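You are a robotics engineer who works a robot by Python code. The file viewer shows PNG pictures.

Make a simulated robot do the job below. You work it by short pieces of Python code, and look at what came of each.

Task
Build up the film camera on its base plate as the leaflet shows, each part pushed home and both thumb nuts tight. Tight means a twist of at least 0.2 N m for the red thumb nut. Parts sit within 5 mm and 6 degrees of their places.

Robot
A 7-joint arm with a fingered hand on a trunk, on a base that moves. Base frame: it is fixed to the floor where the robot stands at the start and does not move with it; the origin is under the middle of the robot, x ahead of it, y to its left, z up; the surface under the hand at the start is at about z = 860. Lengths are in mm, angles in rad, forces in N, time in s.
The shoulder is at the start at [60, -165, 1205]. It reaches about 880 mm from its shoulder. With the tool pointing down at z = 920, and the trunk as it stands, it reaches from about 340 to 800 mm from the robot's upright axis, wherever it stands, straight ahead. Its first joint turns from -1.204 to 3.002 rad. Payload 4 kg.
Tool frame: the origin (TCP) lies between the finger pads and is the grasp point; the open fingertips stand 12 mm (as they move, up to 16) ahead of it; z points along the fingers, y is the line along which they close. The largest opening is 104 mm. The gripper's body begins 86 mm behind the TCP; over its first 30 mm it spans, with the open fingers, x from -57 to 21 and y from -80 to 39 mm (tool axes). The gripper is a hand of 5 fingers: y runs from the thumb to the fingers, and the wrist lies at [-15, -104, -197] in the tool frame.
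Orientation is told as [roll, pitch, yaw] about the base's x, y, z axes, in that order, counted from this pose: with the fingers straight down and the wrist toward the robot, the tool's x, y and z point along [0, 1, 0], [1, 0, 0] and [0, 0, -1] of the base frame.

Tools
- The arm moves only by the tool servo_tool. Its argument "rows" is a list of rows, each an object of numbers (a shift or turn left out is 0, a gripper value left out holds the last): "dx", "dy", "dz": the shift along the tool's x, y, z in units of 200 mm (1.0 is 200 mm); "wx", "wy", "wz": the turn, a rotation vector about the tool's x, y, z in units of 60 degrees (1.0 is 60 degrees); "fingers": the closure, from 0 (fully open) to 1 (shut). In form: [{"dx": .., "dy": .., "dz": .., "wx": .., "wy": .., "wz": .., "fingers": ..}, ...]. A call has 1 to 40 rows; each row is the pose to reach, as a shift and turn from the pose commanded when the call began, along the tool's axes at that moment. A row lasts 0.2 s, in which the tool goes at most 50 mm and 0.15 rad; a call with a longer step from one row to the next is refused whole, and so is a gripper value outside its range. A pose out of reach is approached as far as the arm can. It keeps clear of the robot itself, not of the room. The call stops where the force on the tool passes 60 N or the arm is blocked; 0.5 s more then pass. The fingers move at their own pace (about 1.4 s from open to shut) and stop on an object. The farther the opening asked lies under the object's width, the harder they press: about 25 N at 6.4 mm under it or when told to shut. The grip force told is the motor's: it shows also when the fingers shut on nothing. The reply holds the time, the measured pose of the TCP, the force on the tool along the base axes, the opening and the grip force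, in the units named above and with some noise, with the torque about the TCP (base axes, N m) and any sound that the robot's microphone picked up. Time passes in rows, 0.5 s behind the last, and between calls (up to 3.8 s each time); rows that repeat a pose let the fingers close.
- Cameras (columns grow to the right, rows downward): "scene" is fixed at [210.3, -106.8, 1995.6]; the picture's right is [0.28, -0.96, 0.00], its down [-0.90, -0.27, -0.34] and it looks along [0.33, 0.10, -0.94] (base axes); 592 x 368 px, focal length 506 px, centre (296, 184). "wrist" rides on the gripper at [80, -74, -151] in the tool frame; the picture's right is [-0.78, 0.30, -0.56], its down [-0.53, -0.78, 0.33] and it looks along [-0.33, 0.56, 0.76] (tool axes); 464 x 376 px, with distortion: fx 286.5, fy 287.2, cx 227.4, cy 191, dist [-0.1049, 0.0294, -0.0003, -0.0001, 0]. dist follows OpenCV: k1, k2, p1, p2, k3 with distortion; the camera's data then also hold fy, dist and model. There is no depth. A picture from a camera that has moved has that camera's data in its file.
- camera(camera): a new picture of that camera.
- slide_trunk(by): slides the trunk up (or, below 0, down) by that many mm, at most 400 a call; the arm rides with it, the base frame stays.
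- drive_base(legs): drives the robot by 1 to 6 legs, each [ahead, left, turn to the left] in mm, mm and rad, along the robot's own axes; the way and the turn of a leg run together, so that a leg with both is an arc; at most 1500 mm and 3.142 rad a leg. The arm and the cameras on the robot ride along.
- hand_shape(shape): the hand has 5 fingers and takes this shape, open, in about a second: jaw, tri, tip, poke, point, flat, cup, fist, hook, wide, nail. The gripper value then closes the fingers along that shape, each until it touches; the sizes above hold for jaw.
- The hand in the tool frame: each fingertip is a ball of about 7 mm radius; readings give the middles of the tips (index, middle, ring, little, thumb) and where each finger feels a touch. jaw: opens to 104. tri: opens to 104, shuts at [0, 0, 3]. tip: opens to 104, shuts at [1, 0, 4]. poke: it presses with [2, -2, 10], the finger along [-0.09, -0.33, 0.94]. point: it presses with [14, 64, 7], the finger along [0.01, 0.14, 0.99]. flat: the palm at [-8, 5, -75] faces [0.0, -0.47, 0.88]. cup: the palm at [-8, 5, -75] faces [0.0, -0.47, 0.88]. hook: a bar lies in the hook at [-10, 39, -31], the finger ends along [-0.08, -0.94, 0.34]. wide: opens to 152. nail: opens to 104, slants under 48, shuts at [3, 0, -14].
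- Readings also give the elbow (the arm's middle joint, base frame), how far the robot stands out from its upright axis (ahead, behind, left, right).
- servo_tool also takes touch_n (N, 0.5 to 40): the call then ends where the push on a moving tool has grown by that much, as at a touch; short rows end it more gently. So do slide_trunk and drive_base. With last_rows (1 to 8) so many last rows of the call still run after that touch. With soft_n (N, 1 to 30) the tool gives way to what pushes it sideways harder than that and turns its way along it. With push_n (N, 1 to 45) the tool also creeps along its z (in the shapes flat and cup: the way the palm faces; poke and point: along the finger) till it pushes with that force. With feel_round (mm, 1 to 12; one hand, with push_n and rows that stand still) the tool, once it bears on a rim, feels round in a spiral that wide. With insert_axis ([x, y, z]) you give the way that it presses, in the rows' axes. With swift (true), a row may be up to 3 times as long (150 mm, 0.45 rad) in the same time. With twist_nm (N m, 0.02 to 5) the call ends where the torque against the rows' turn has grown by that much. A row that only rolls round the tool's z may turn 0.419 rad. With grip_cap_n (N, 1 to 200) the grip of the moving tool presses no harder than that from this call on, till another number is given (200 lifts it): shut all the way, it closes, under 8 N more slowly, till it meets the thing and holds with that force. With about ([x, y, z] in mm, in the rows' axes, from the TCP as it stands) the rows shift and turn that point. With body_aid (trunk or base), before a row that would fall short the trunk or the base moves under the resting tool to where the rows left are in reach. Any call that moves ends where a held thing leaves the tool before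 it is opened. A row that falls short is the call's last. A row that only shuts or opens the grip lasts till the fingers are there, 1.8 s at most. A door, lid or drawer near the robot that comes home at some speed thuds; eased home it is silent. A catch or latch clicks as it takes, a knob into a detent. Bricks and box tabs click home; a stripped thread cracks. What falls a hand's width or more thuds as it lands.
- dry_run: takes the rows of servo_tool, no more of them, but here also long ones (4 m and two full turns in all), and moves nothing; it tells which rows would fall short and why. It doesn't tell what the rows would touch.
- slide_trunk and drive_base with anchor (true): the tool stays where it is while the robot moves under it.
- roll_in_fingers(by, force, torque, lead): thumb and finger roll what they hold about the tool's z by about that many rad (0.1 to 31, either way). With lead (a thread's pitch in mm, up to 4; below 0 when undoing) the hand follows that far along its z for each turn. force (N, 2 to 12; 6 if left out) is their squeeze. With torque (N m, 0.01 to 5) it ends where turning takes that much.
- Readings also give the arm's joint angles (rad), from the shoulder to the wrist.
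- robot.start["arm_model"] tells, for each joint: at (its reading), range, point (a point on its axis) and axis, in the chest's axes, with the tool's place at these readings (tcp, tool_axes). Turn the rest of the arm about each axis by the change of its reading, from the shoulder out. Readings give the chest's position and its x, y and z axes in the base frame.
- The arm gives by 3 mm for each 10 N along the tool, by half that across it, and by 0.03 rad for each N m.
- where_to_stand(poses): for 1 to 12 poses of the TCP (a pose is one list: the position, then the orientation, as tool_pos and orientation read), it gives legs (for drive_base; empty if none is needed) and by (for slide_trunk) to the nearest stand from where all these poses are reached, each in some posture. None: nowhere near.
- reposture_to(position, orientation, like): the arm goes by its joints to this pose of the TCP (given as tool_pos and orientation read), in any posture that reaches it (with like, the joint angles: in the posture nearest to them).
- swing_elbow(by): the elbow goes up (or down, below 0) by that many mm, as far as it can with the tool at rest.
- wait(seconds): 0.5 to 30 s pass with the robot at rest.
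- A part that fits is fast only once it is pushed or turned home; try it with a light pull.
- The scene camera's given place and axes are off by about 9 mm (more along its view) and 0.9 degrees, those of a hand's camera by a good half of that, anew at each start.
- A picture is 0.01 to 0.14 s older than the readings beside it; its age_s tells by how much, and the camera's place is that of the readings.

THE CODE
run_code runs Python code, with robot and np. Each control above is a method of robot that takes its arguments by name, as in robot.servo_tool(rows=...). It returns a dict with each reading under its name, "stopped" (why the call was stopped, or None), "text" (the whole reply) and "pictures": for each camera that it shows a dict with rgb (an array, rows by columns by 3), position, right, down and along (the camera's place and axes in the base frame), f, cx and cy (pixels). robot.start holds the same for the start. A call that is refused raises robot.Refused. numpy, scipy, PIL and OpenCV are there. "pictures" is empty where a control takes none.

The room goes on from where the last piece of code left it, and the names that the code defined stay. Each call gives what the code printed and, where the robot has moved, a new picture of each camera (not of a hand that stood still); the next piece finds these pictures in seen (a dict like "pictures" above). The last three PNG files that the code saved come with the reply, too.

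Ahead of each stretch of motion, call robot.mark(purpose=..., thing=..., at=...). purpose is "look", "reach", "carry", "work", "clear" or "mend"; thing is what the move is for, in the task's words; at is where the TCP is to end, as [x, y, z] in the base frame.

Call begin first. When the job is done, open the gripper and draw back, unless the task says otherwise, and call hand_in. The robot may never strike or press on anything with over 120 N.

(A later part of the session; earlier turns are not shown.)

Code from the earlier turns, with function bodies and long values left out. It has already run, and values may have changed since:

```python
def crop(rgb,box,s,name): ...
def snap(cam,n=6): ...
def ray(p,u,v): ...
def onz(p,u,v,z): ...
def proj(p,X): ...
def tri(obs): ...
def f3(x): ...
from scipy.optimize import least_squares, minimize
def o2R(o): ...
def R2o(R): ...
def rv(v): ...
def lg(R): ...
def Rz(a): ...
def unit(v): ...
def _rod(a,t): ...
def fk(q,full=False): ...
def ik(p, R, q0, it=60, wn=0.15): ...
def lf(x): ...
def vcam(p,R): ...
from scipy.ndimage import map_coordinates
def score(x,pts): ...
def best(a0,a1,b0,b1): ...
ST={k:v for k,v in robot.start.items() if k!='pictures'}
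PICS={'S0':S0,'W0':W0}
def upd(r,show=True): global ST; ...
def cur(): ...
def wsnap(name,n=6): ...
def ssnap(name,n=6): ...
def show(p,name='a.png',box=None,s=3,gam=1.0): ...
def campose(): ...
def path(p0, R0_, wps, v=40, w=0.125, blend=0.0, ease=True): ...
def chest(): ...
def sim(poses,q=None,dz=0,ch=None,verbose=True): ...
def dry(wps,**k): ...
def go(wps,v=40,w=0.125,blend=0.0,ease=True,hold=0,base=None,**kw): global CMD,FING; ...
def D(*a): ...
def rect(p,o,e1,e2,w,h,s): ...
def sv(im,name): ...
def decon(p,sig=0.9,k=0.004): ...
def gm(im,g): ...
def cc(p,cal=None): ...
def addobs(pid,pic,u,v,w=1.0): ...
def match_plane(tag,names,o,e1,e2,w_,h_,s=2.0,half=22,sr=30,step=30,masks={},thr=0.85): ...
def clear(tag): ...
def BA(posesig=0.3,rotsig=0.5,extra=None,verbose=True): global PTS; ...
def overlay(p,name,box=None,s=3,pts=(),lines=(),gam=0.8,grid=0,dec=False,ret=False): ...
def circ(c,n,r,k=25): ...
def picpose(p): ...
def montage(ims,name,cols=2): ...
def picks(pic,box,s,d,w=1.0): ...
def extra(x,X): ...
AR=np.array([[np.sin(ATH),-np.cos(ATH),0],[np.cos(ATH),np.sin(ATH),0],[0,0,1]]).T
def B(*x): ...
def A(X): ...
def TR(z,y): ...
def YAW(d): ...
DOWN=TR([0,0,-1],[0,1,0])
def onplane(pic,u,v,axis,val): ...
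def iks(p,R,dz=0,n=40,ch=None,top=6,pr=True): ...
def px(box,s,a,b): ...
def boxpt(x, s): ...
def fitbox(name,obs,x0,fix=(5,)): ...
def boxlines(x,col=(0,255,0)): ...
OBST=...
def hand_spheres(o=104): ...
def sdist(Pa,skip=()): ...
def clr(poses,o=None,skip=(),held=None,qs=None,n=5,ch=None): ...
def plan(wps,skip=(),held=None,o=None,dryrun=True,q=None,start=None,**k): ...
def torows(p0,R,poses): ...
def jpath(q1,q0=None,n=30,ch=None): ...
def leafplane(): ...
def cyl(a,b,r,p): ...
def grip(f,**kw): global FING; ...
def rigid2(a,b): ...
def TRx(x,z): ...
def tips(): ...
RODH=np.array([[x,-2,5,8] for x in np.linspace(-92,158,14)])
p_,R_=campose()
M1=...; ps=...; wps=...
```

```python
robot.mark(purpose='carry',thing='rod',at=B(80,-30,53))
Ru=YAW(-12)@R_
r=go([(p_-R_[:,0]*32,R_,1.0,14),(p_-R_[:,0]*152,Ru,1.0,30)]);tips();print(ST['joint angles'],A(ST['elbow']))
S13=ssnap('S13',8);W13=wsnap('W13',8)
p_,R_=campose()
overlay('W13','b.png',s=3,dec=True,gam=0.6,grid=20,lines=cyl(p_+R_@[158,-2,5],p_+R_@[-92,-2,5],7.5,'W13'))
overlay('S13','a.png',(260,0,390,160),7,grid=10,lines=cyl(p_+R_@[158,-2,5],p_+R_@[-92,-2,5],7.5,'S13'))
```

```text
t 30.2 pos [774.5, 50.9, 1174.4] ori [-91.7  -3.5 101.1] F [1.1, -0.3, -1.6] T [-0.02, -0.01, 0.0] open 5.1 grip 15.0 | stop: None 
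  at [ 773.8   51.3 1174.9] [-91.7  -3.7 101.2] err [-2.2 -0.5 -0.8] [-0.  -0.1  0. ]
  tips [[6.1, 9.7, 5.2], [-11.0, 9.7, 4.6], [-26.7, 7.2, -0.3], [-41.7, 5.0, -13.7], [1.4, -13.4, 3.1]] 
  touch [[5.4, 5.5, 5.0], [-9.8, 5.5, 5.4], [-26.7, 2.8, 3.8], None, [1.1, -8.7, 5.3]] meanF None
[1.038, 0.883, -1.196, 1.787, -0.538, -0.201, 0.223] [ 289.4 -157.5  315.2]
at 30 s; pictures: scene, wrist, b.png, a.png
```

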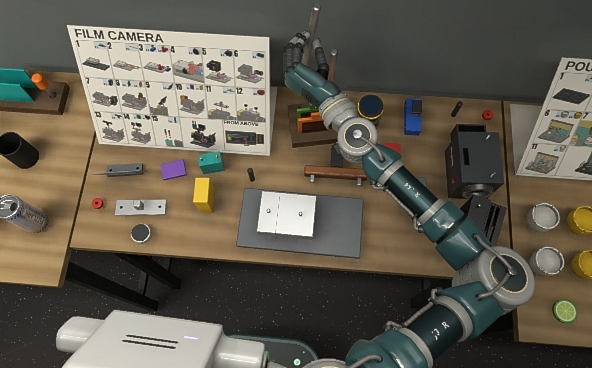

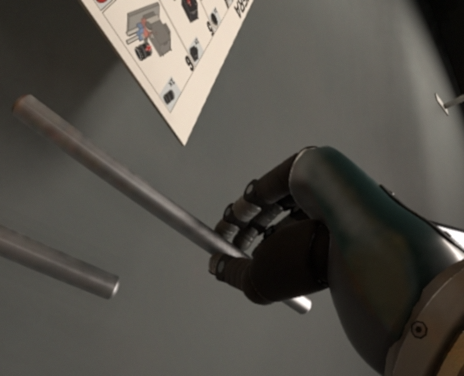

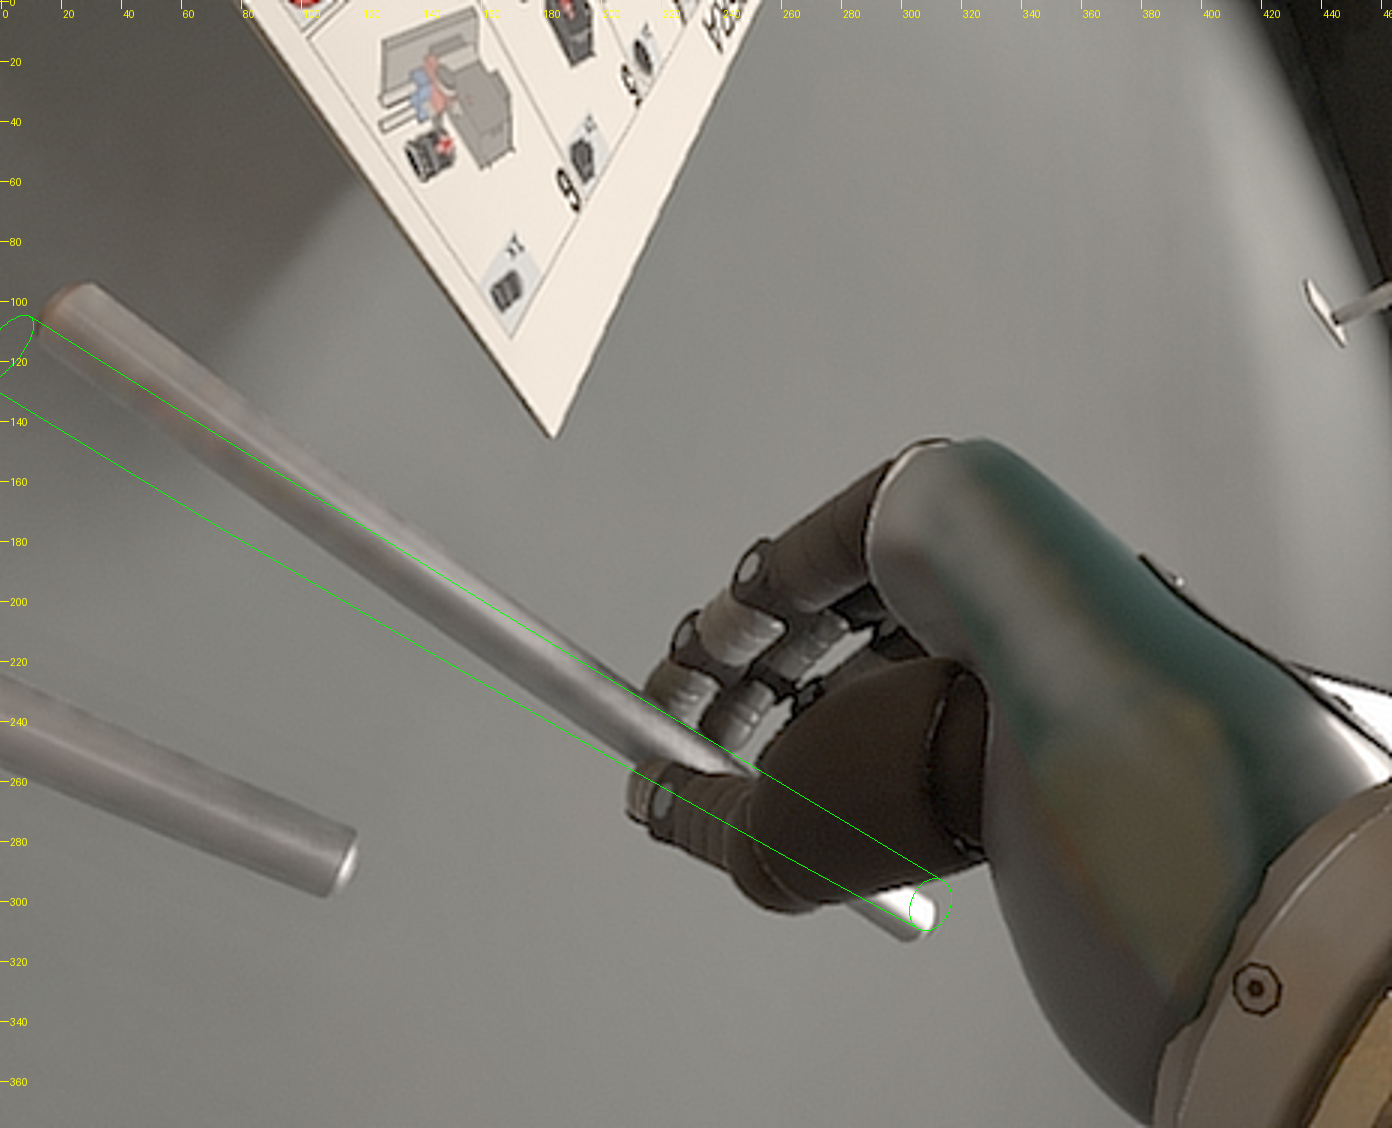

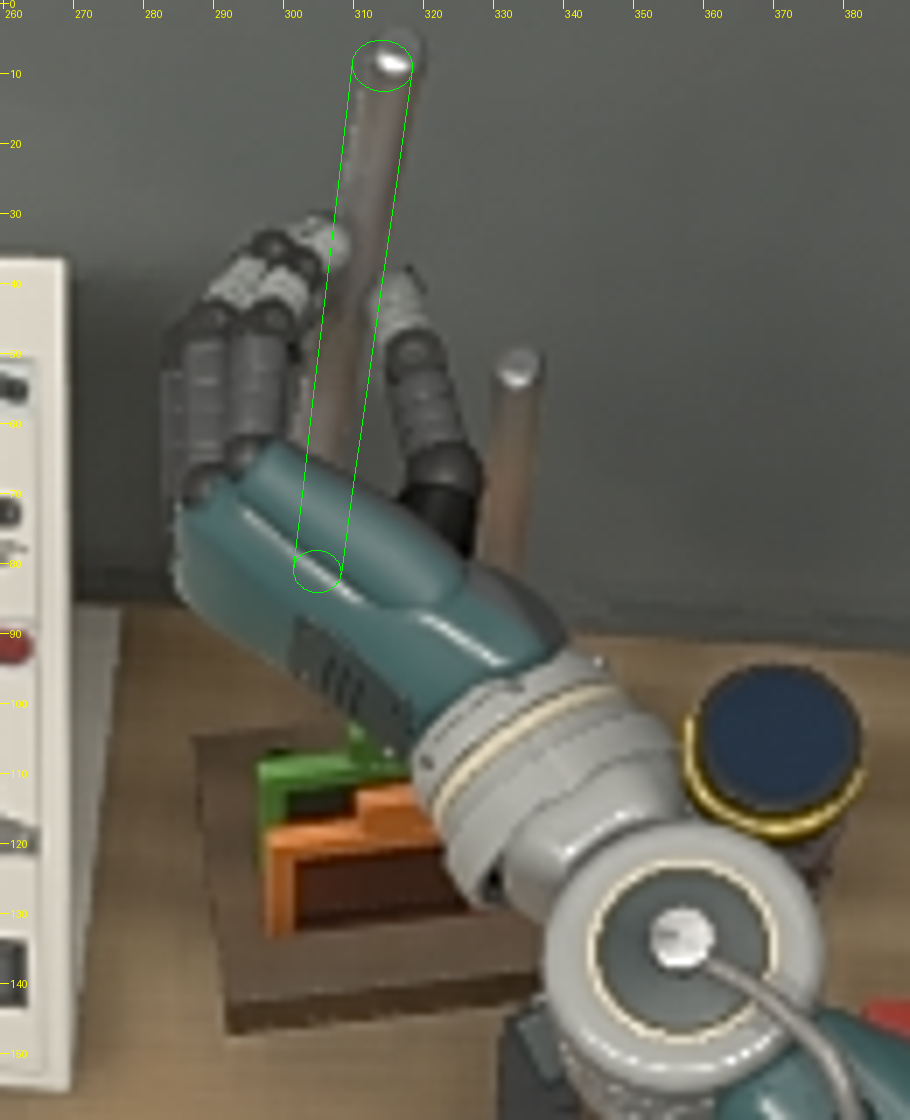

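```python
M1=(B(180,5,150),YAW(35)@DOWN)
wps=[(B(40,190,300),rv(0.35*lg(M1[1]@R_.T))@R_,1.0),M1]
ps,qs=plan(wps,held=RODH,o=15,skip=('rodL',),dryrun=False)
r=go(wps,v=35,w=0.11);tips();print(ST['joint angles'],A(ST['elbow']))
S14=ssnap('S14',10);W14=wsnap('W14',12)
p_,R_=campose()
OBST.pop('rodL')
holes=[circ(B(0,v,53),AR[:,0],8) for v in(-30,30)]
overlay('W14','b.png',s=3,dec=True,gam=0.8,grid=20,lines=cyl(p_+R_@[152,5,0],p_+R_@[-92,-5,8],7.5,'W14')+holes+boxlines(np.array([-60,0,0,120,92,38,68.])))
overlay('S14','a.png',(290,150,480,300),7,grid=10,lines=cyl(p_+R_@[152,5,0],p_+R_@[-92,-5,8],7.5,'S14'))
```

```text
rows 16 err 0.0 q [1.43, 1.62, -1.69, 2.09, 1.56, -0.7, -0.19] margin [1.45, 0.94, 0.87, 0.31, 1.3, 1.3, 2.75] elbowA [ 380.3 -356.3  421.7]
clear: [('greentab', 12, 'row1', 's42'), ('orangetab', 14, 'row2', 's42'), ('green', 32, 'row1', 's42'), ('orange', 33, 'row2', 's42'), ('rodR', 34, 'row0', 's37')]
t 34.3 pos [557.1, -213.4, 1012.1] ori [-0.1  0.2 46. ] F [0.0, 0.2, -0.6] T [-0.03, 0.02, 0.0] open 4.6 grip 15.0 | stop: None 
  at [ 557.7 -214.  1013.5] [-0.   0.3 45.8] err [0.8 0.6 0.5] [-0.2  0.2 -0.3]
  tips [[8.4, 10.2, 5.1], [-11.0, 9.7, 4.6], [-28.2, 7.3, 0.1], [-41.7, 5.0, -13.7], [0.0, -13.2, 3.1]] 
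  touch [[7.9, 4.7, 4.7], [-11.0, 5.2, 6.5], [-28.6, 4.1, 5.7], None, [0.4, -9.0, 5.2]] meanF None
[1.491, 1.614, -1.733, 2.103, 1.534, -0.723, -0.15] [ 379.  -354.8  419. ]
at 34 s; pictures: scene, wrist, b.png, a.png
```

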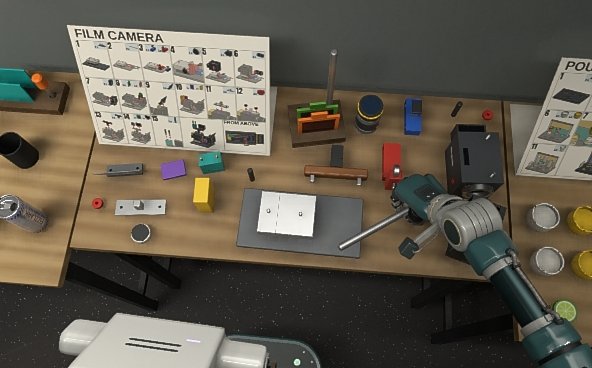

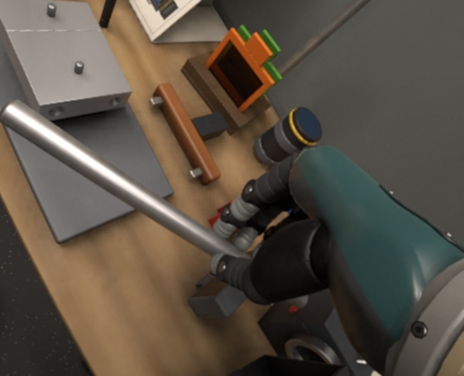

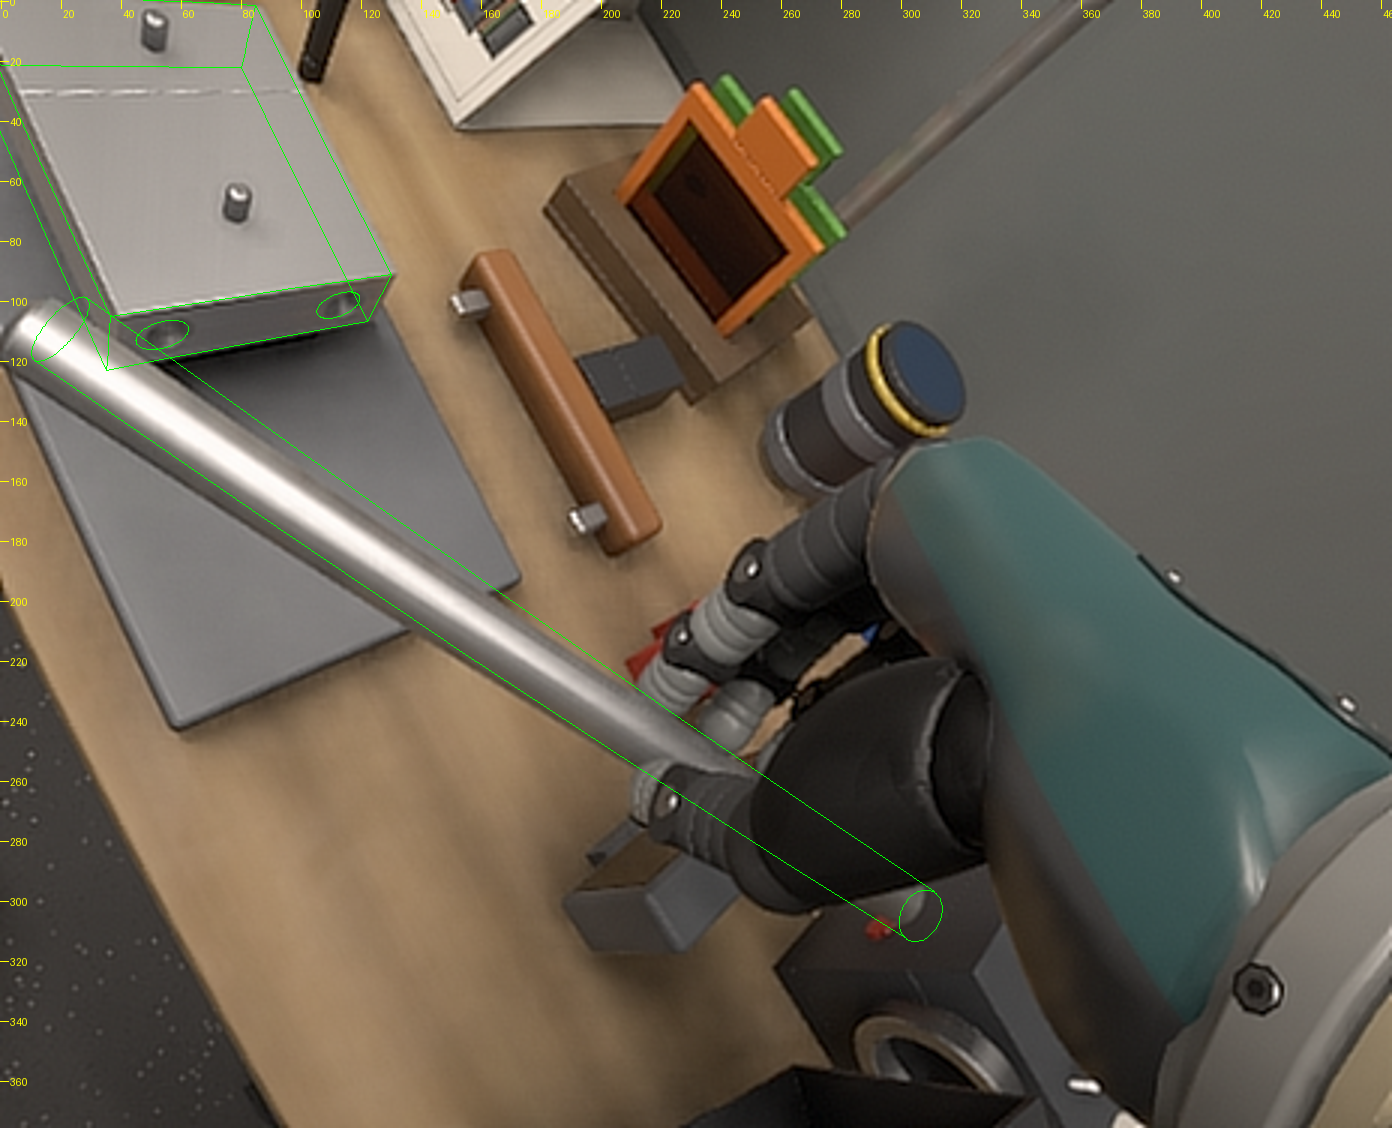

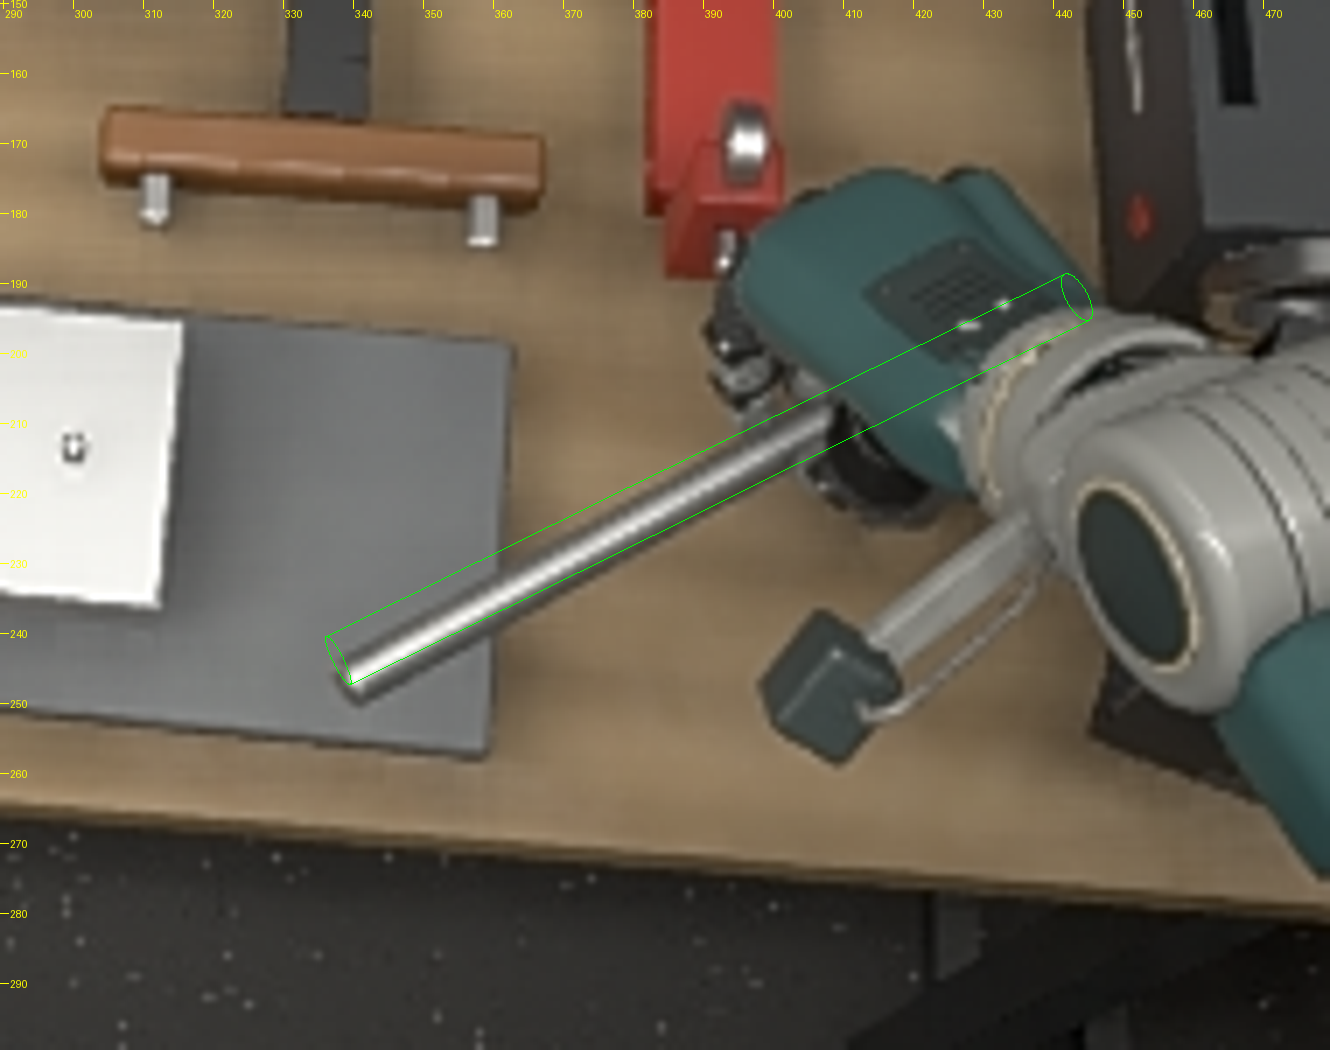

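```python
def edgeoff(img,uv,nrm,rng=3.0,tw=None):
    t=np.arange(-rng-1,rng+1.01,0.25);tg=np.array([-nrm[1],nrm[0]])
    prof=0
    for k in(-1,0,1):
        q=uv+tg*k+t[:,None]*nrm
        prof=prof+np.stack([map_coordinates(img[...,c],[q[:,1],q[:,0]],order=3,mode='nearest',prefilter=False) for c in range(3)],1)
    g=np.linalg.norm(np.gradient(prof/3,0.25,axis=0),axis=1)[3:-3];t=t[3:-3]
    pk=[i for i in range(1,len(g)-1) if g[i]>=g[i-1] and g[i]>g[i+1] and g[i]>2.0]
    if not pk: return None
    i=max(pk,key=lambda i:g[i]**0.5*np.exp(-0.5*(t[i]/(rng*0.6))**2));d=0.5*(g[i-1]-g[i+1])/(g[i-1]-2*g[i]+g[i+1])
    return t[i]+d*0.25,g[i]
from scipy.ndimage import spline_filter1d
def pref(n):
    p=PICS[n]
    if 'sp' not in p: p['sp']=spline_filter1d(spline_filter1d(p['fl'],3,axis=0),3,axis=1)
    return p['sp']
def efit(model,x0,prior,rngs=(3,2,1.5),step=3,verbose=True):
    # model(x)-> list of (pic, 3D polyline); edges are snapped to image gradients
    x=np.array(x0,float);prior=np.array(prior,float)
    for rg in rngs:
        T=[]
        for li,(n,L) in enumerate(model(x)):
            c=cc(n);img=pref(n);L=np.asarray(L)
            for si in range(len(L)-1):
                a,b=proj(c,L[si]),proj(c,L[si+1]);m=max(1,int(np.linalg.norm(b-a)/step))
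                for s in (np.arange(m)+0.5)/m:
                    X=L[si]*(1-s)+L[si+1]*s;uv=proj(c,X);tg=unit(proj(c,X+(L[si+1]-L[si])*0.01)-uv);nr=np.array([-tg[1],tg[0]])
                    if not(2<uv[0]<img.shape[1]-3 and 2<uv[1]<img.shape[0]-3): continue
                    o=edgeoff(img,uv,nr,rg)
                    if o: T.append((li,si,s,*(uv+nr*o[0]),*nr,min(1,o[1]/8)))
        T=np.array(T)
        def f(y):
            M=model(y);out=np.zeros(len(T))
            for li,(n,L) in enumerate(M):
                k=T[:,0]==li
                if not k.any(): continue
                L=np.asarray(L);si=T[k,1].astype(int);s=T[k,2:3];out[k]=((proj(cc(n),L[si]*(1-s)+L[si+1]*s)-T[k,3:5])*T[k,5:7]).sum(1)*T[k,7]
            return np.r_[out/0.3,(y-x0)/prior]
        r=least_squares(f,x,loss='soft_l1');x=r.x
    if verbose: print('fit',np.round(x,2).tolist(),'sd',np.round(np.sqrt(np.diag(np.linalg.inv(r.jac.T@r.jac))),2).tolist(),'n',len(T),'med px %.2f'%(np.median(np.abs(r.fun[:len(T)]))*0.3))
    return x
def mlines(model,x,n): return [np.asarray(L) for m,L in model(x) if m==n]
def sil(a,b,r,n):
    c=cc(n)['position'];ax=unit(b-a);d=(c-a)-ax*((c-a)@ax);D_=np.linalg.norm(d);d/=D_;t=np.cross(ax,d);s=r/D_;k=np.sqrt(1-s*s)
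    return [(n,np.array([a,b])+r*(s*d+sg*k*t)) for sg in(1,-1)]
X,er=tri([(cc('W14'),*px((0,0),3,30,327)),(cc('S14'),*px((290,150),7,349,688))]);tip0=(X-p_)@R_;print(tip0,er)
def rodfit(Wn,Sn,x0,xs=(25,135),prior=(1,1,6,6,0.3)):
    p,R=picpose(Wn)
    def model(x):
        f=lambda t:p+R@np.array([t,x[0]+(x[2]-x[0])*t/150,x[1]+(x[3]-x[1])*t/150])
        return sil(f(xs[0]),f(xs[1]),x[4],Wn)+sil(f(xs[0]+5),f(xs[1]+10),x[4],Sn)
    x=efit(model,x0,prior,rngs=(2,1.5,1));return x,model
xr,model=rodfit('W14','S14',[-2,6,tip0[1],tip0[2],7.5])
overlay('W14','b.png',(0,70,240,280),6,dec=True,grid=20,lines=mlines(model,xr,'W14')+holes)
overlay('S14','a.png',(325,195,425,265),10,grid=10,lines=mlines(model,xr,'S14'),pts=[X])
```

```text
[153.7  -3.   -6.8] [1.6 1.6]
fit [-1.03, 7.16, -3.66, -9.12, 7.4] sd [0.33, 0.7, 0.27, 0.59, 0.02] n 160 med px 0.08
at 34 s; pictures: b.png, a.png
```

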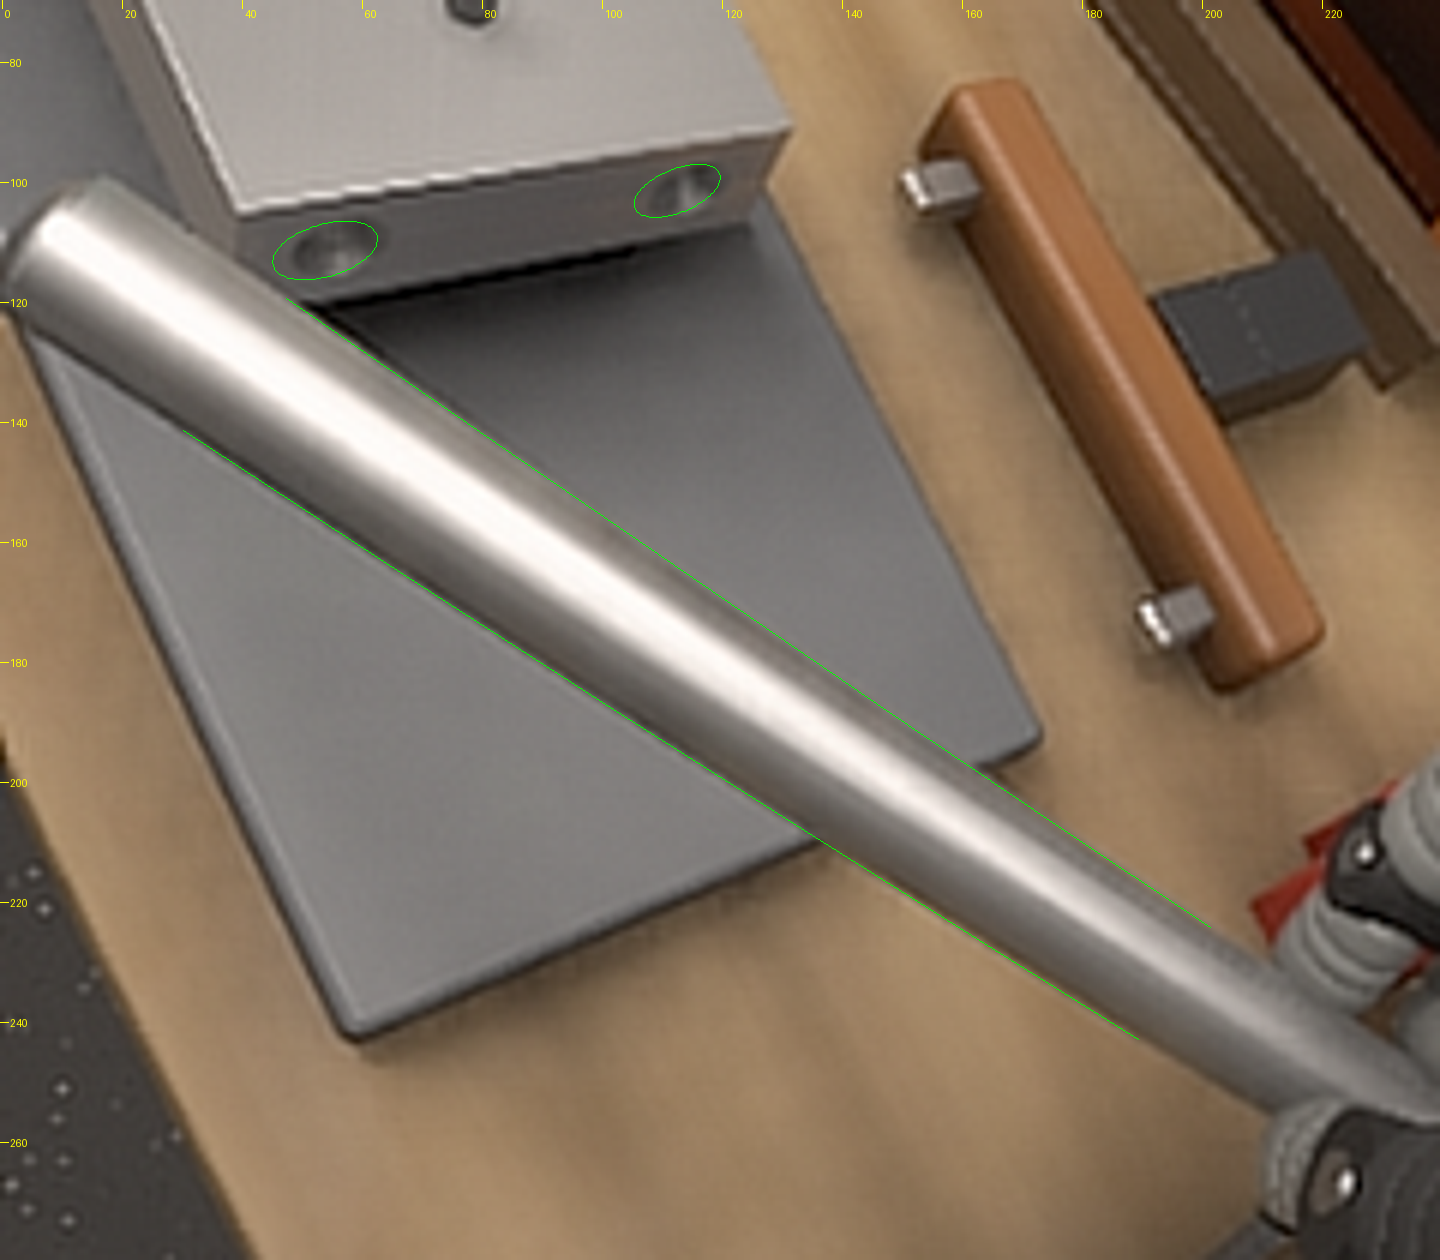

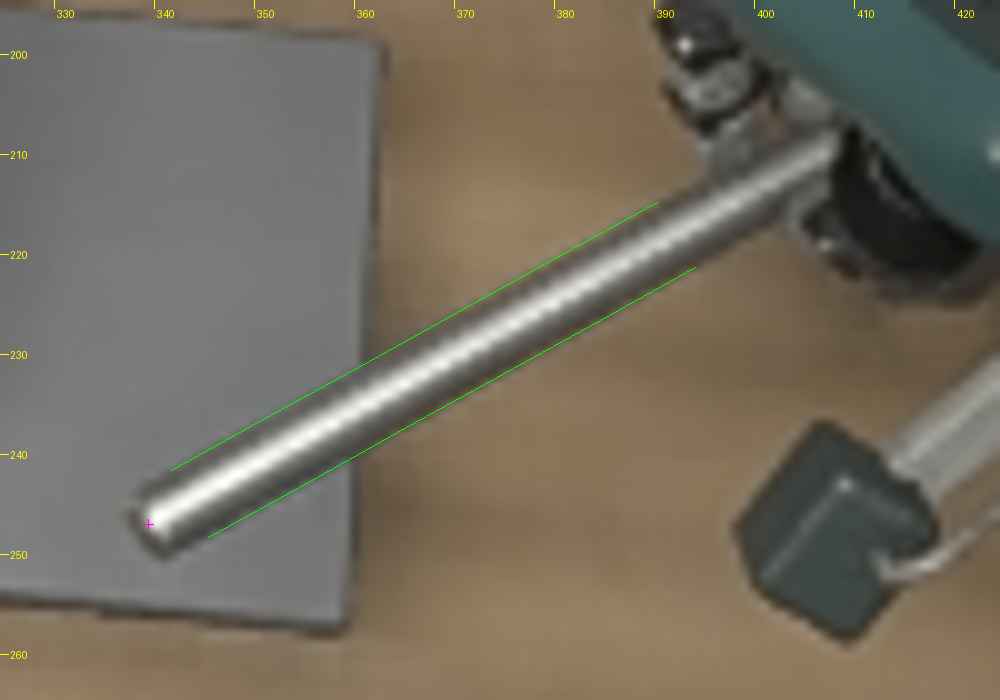

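```python
def align(Rn,a_t,a_w):
    a=unit(Rn@a_t);b=unit(a_w);c=np.cross(a,b);return rv(c/max(np.linalg.norm(c),1e-9)*np.arctan2(np.linalg.norm(c),a@b))@Rn
def rodpose(x,U,V,W=53,L=154):
    a=np.array([150,x[2]-x[0],x[3]-x[1]]);t=np.array([0,x[0],x[1]])+a*L/150
    R=align(DOWN,a,-AR[:,0]);return B(U,V,W)-R@t,R
def rodstate(x,p,R,L=154):
    a=np.array([150,x[2]-x[0],x[3]-x[1]]);t=np.array([0,x[0],x[1]])+a*L/150
    print('tip',A(p+R@t),'grip',A(p+R@[0,x[0],x[1]]),'dir deg',np.degrees(unit(R@a)@AR)[1:])
T1=rodpose(xr,12,-30);T0=rodpose(xr,22,-36,75)
ps,qs=plan([T0,T1],held=RODH,o=15,dryrun=False,skip=('plate','table'))
r=go([T0,T1+(1.0,15)],v=30,w=0.11);tips();print(ST['joint angles'],A(ST['elbow']))
S15=ssnap('S15',10);W15=wsnap('W15',10)
xr2,model=rodfit('W15','S15',xr);rodstate(xr2,*campose())
overlay('W15','b.png',(0,60,240,280),5,dec=True,grid=20,lines=mlines(model,xr2,'W15')+holes)
overlay('S15','a.png',(295,185,445,275),9,grid=10,lines=mlines(model,xr2,'S15')+holes)
```

```text
rows 8 err 0.0 q [1.23, 1.49, -1.86, 2.31, 0.36, -0.94, 1.3] margin [1.49, 0.93, 0.7, 0.18, 1.37, 1.06, 1.7] elbowA [ 377.8 -318.6  400. ]
clear: [('bridge', 1, 'row7', 's42'), ('hood', 16, 'row5', 's29'), ('monitor', 24, 'row7', 's15'), ('body', 60, 'row0', 's29'), ('redtower', 82, 'row0', 's10')]
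t 36.4 pos [518.0, -213.4, 933.7] ori [-6.4 -0.6 10.6] F [-1.1, -0.1, -0.3] T [0.01, -0.04, -0.01] open 0.1 grip 11.0 | stop: stopped in row 9: the held thing left the tool; the commanded pose is now the measured one {'stopped in row 9': 'the held thing left the tool; the commanded pose is now the measured one'}
  at [ 518.4 -211.   934.2] [-6.2 -0.5 10.4] err [-2.5 -3.5 11. ] [ 0.  -0.5  0.3]
  tips [[5.8, 4.7, 5.7], [-11.6, 4.2, 4.3], [-27.1, 3.7, 0.2], [-41.7, 5.0, -13.7], [0.1, -5.7, 3.9]] 
  touch None meanF None
[1.297, 1.527, -1.908, 2.339, 0.375, -0.946, 1.272] [ 379.2 -329.5  405.7]
fit [-1.77, 6.05, -3.4, -6.56, 7.04] sd [0.61, 1.35, 0.75, 2.13, 0.1] n 79 med px 0.15
tip [ 15.3 -33.7  61.3] grip [169.8 -34.   65.3] dir deg [ 0.1 -1.4]
at 40 s; pictures: scene, wrist, b.png, a.png
```

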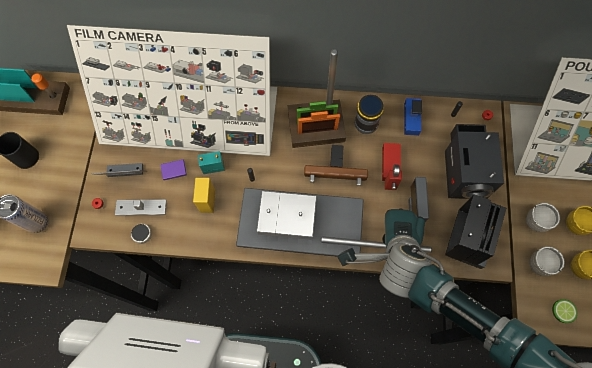

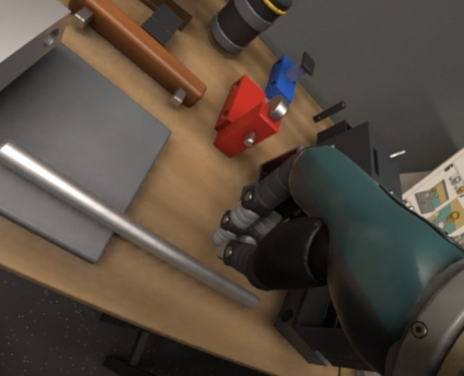

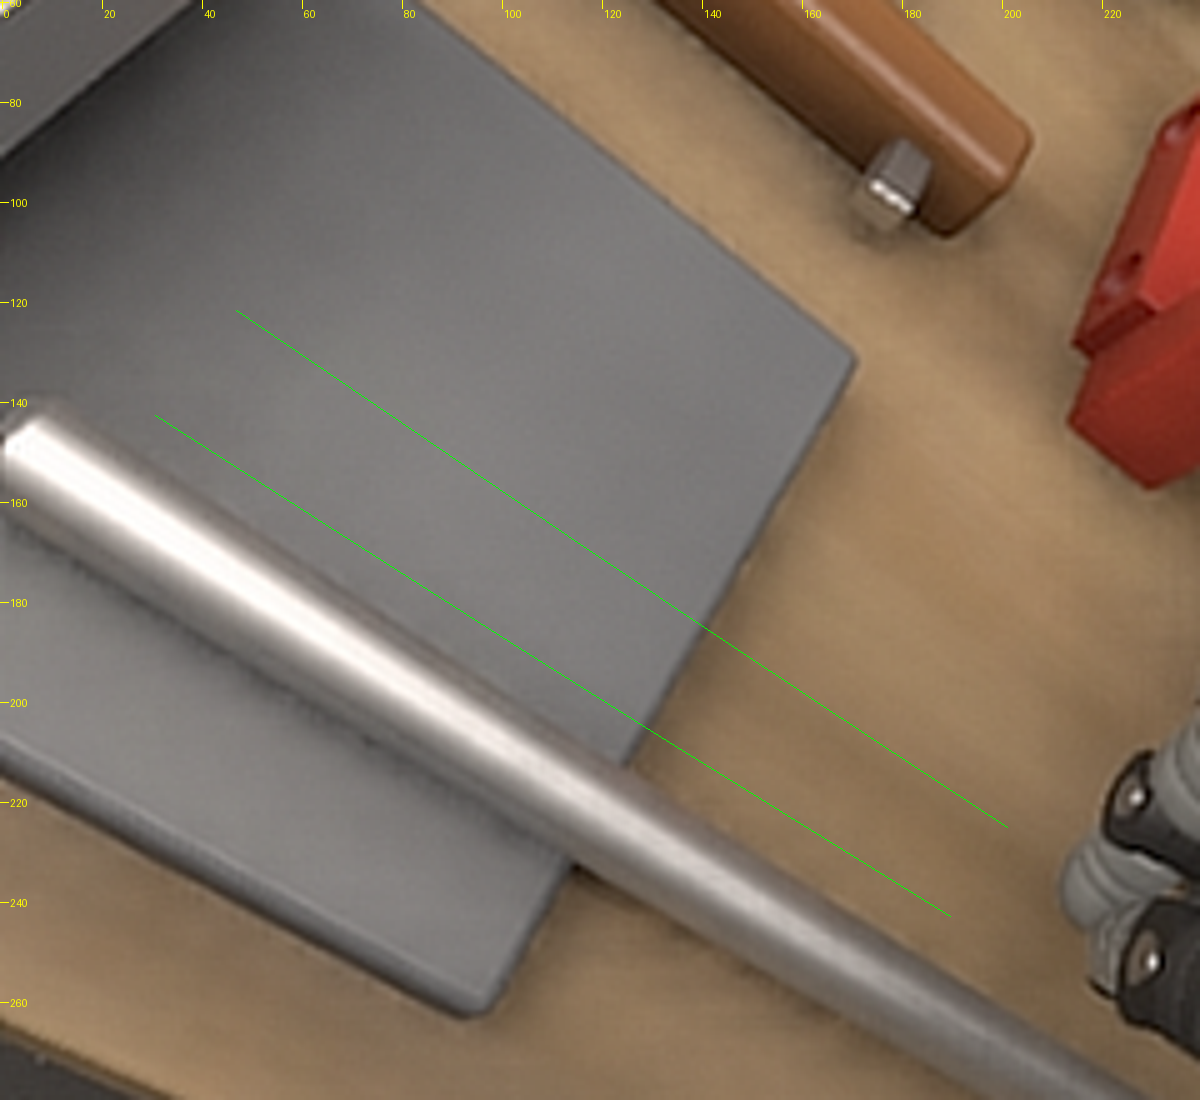

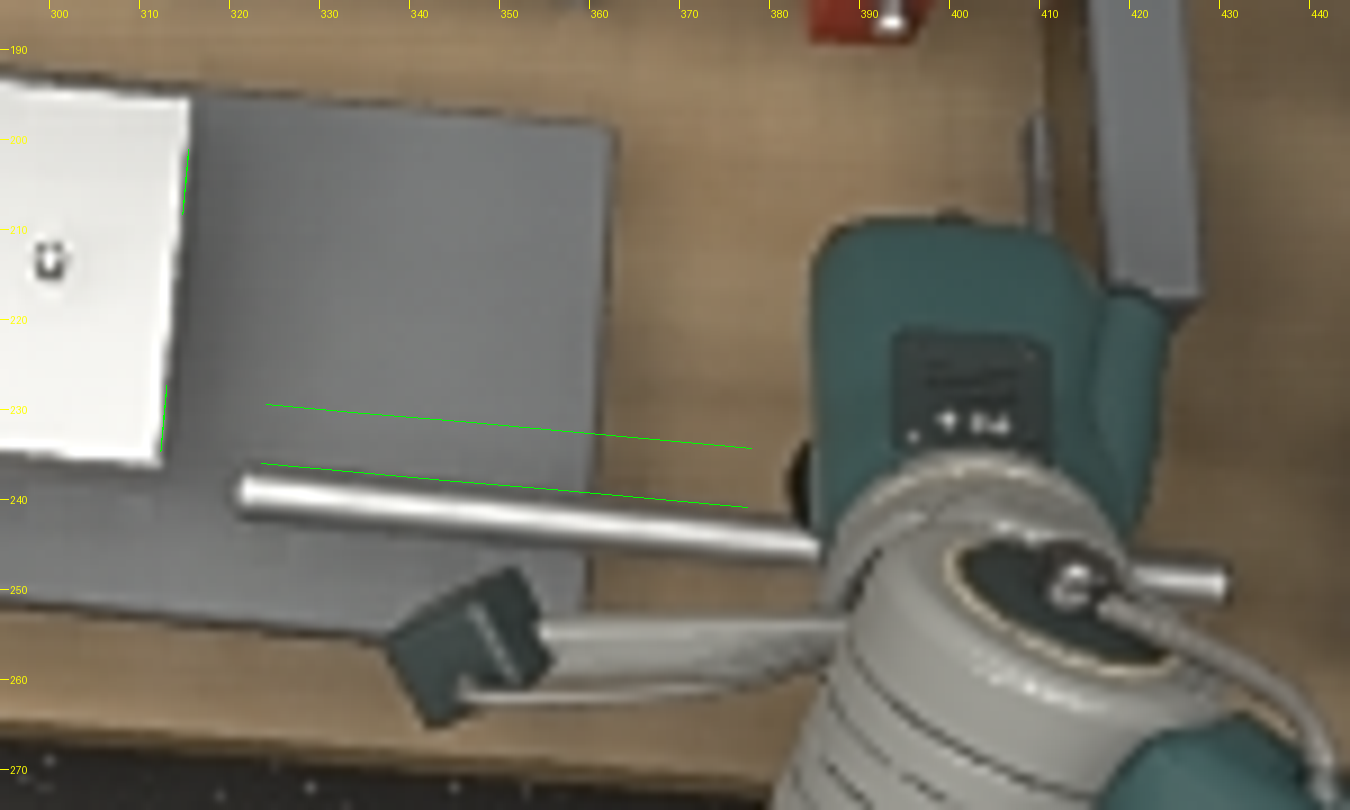

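```python
S16=ssnap('S16',10);W16=wsnap('W16',10)
print(onplane('S16',*px((295,185),9,237,491),2,19),onplane('S16',*px((295,185),9,1228,585),2,7.5))
def model(x):
    f=lambda U:B(U,x[0]+(x[2]-x[0])*(U-20)/240,x[1]+(x[3]-x[1])*(U-20)/240)
    return sil(f(35),f(165),7.5,'W16')+sil(f(200),f(250),7.5,'W16')+sil(f(25),f(75),7.5,'S16')+sil(f(115),f(155),7.5,'S16')+sil(f(248),f(262),7.5,'S16')
a=onplane('S16',*px((295,185),9,237,491),2,19);b=onplane('S16',*px((295,185),9,1228,585),2,7.5)
xl=efit(model,[a[1],19,b[1],7.5],[3,3,3,2],rngs=(3,2,1.5))
overlay('W16','b.png',(0,100,320,376),4,dec=True,grid=20,lines=mlines(model,xl,'W16'))
overlay('S16','a.png',(295,185,445,275),9,grid=10,lines=mlines(model,xl,'S16'))
print(np.abs(S16['fl']-S15['fl']).max())
```

```text
[ 19.5 -37.8  19. ] [266.  -34.8   7.5]
fit [-47.59, 47.02, -26.34, -12.63] sd [0.43, 1.12, 0.79, 2.03] n 167 med px 0.21
8.800000000000011
at 40 s; pictures: b.png, a.png
```

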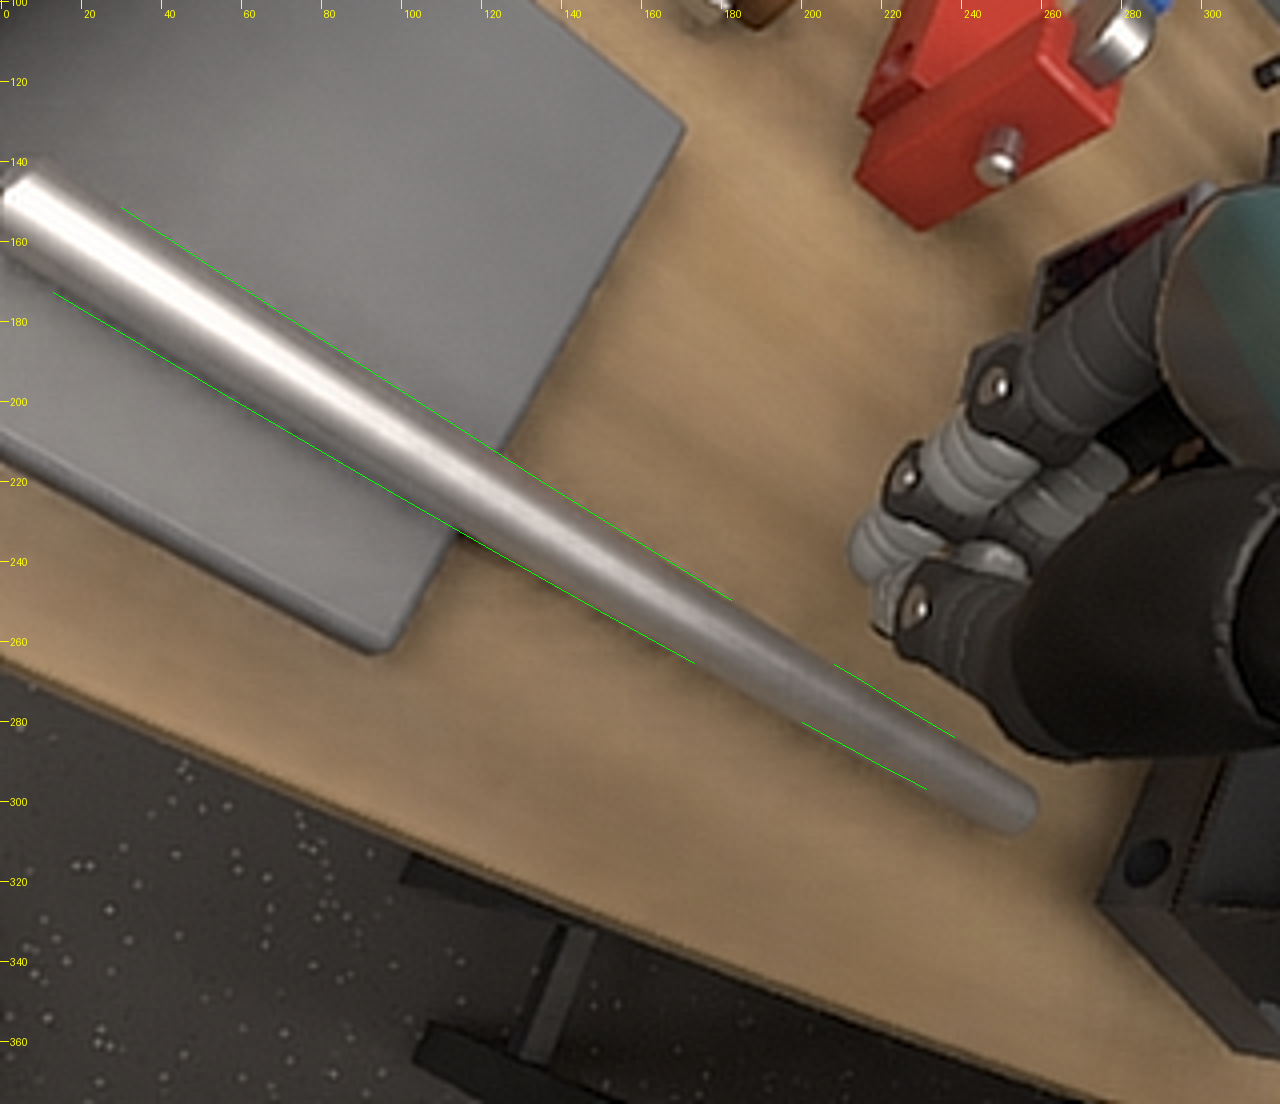

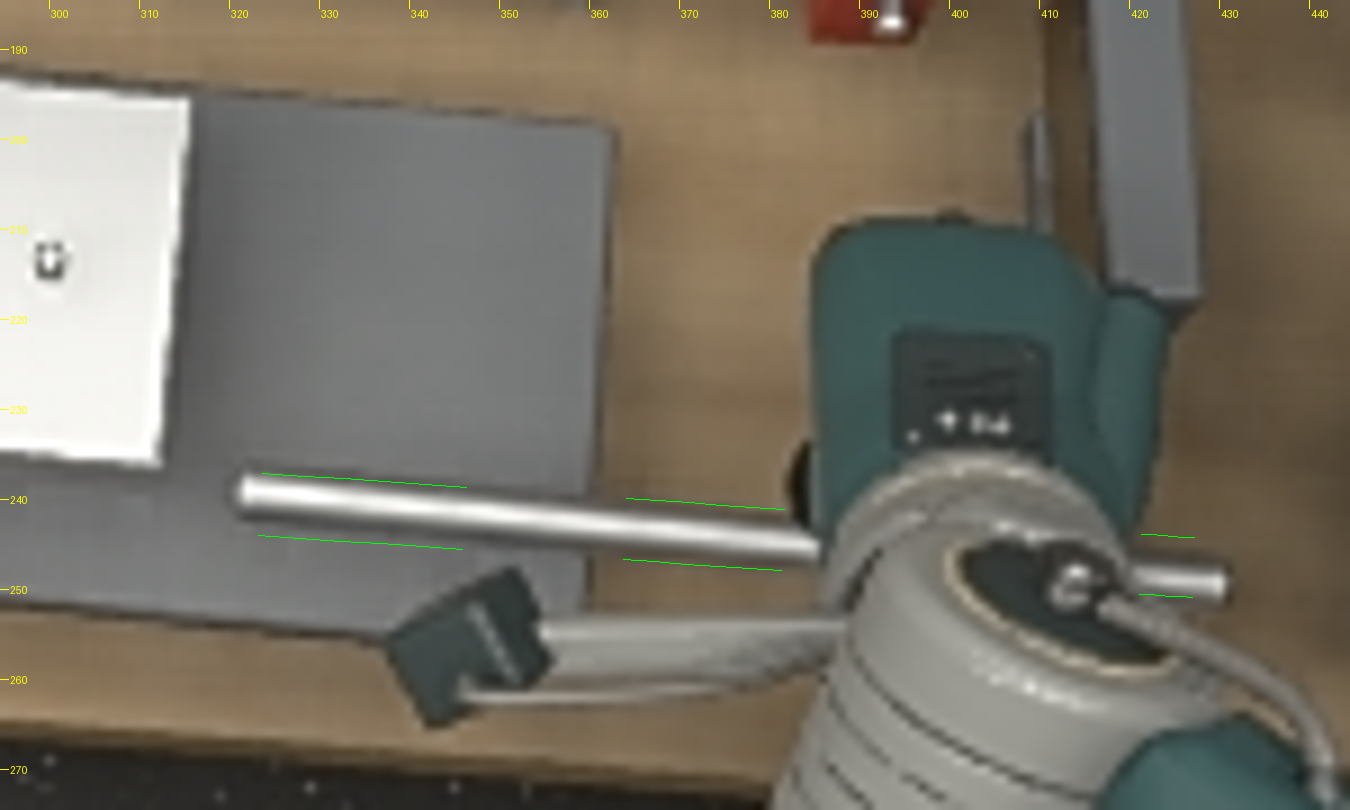

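```python
Wl=lambda U:7.5+(266-U)*9.3/156
for use in('W','S'):
    def model(x):
        f=lambda U:B(U,x[0]+(x[1]-x[0])*(U-20)/240,Wl(U))
        return sil(f(35),f(165),x[2],'W16')+sil(f(200),f(250),x[2],'W16') if use=='W' else sil(f(25),f(75),x[2],'S16')+sil(f(115),f(155),x[2],'S16')+sil(f(248),f(262),x[2],'S16')
    x=efit(model,[-38.5,-35,7.5],[3,3,0.5],rngs=(2,1.5,1))
    if use=='W': xl=x;overlay('W16','b.png',(0,100,320,376),4,dec=True,grid=20,lines=mlines(model,x,'W16')+[circ(B(U,-38.5,Wl(U)),AR[:,0],7.5) for U in(19.5,)])
# base plate thickness and edges from two wrist views
def model(x):
    L=[]
    for n in('W14','W16'):
        L+=[(n,np.array([B(x[0],-20,x[3]),B(x[0],60,x[3])]))]
    L+=[('W14',np.array([B(40,x[2],x[3]),B(100,x[2],x[3])])),('W16',np.array([B(40,x[2],x[3]),B(100,x[2],x[3])]))]
    return L
print(onplane('W16',*px((0,100),4,375,655),2,0),onplane('W14',*px((0,70),6,355,1042),2,0),onplane('W16',*px((0,100),4,686,127),2,9),onplane('W14',*px((0,70),6,1042,735),2,9))
```

```text
fit [-37.31, -34.51, 7.39] sd [0.05, 0.08, 0.02] n 145 med px 0.14
fit [-38.48, -34.59, 7.38] sd [0.23, 0.39, 0.14] n 28 med px 0.10
[108.2 -67.6   0. ] [109.1 -65.7   0. ] [108.   70.8   9. ] [108.5  71.6   9. ]
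at 40 s; pictures: b.png
```

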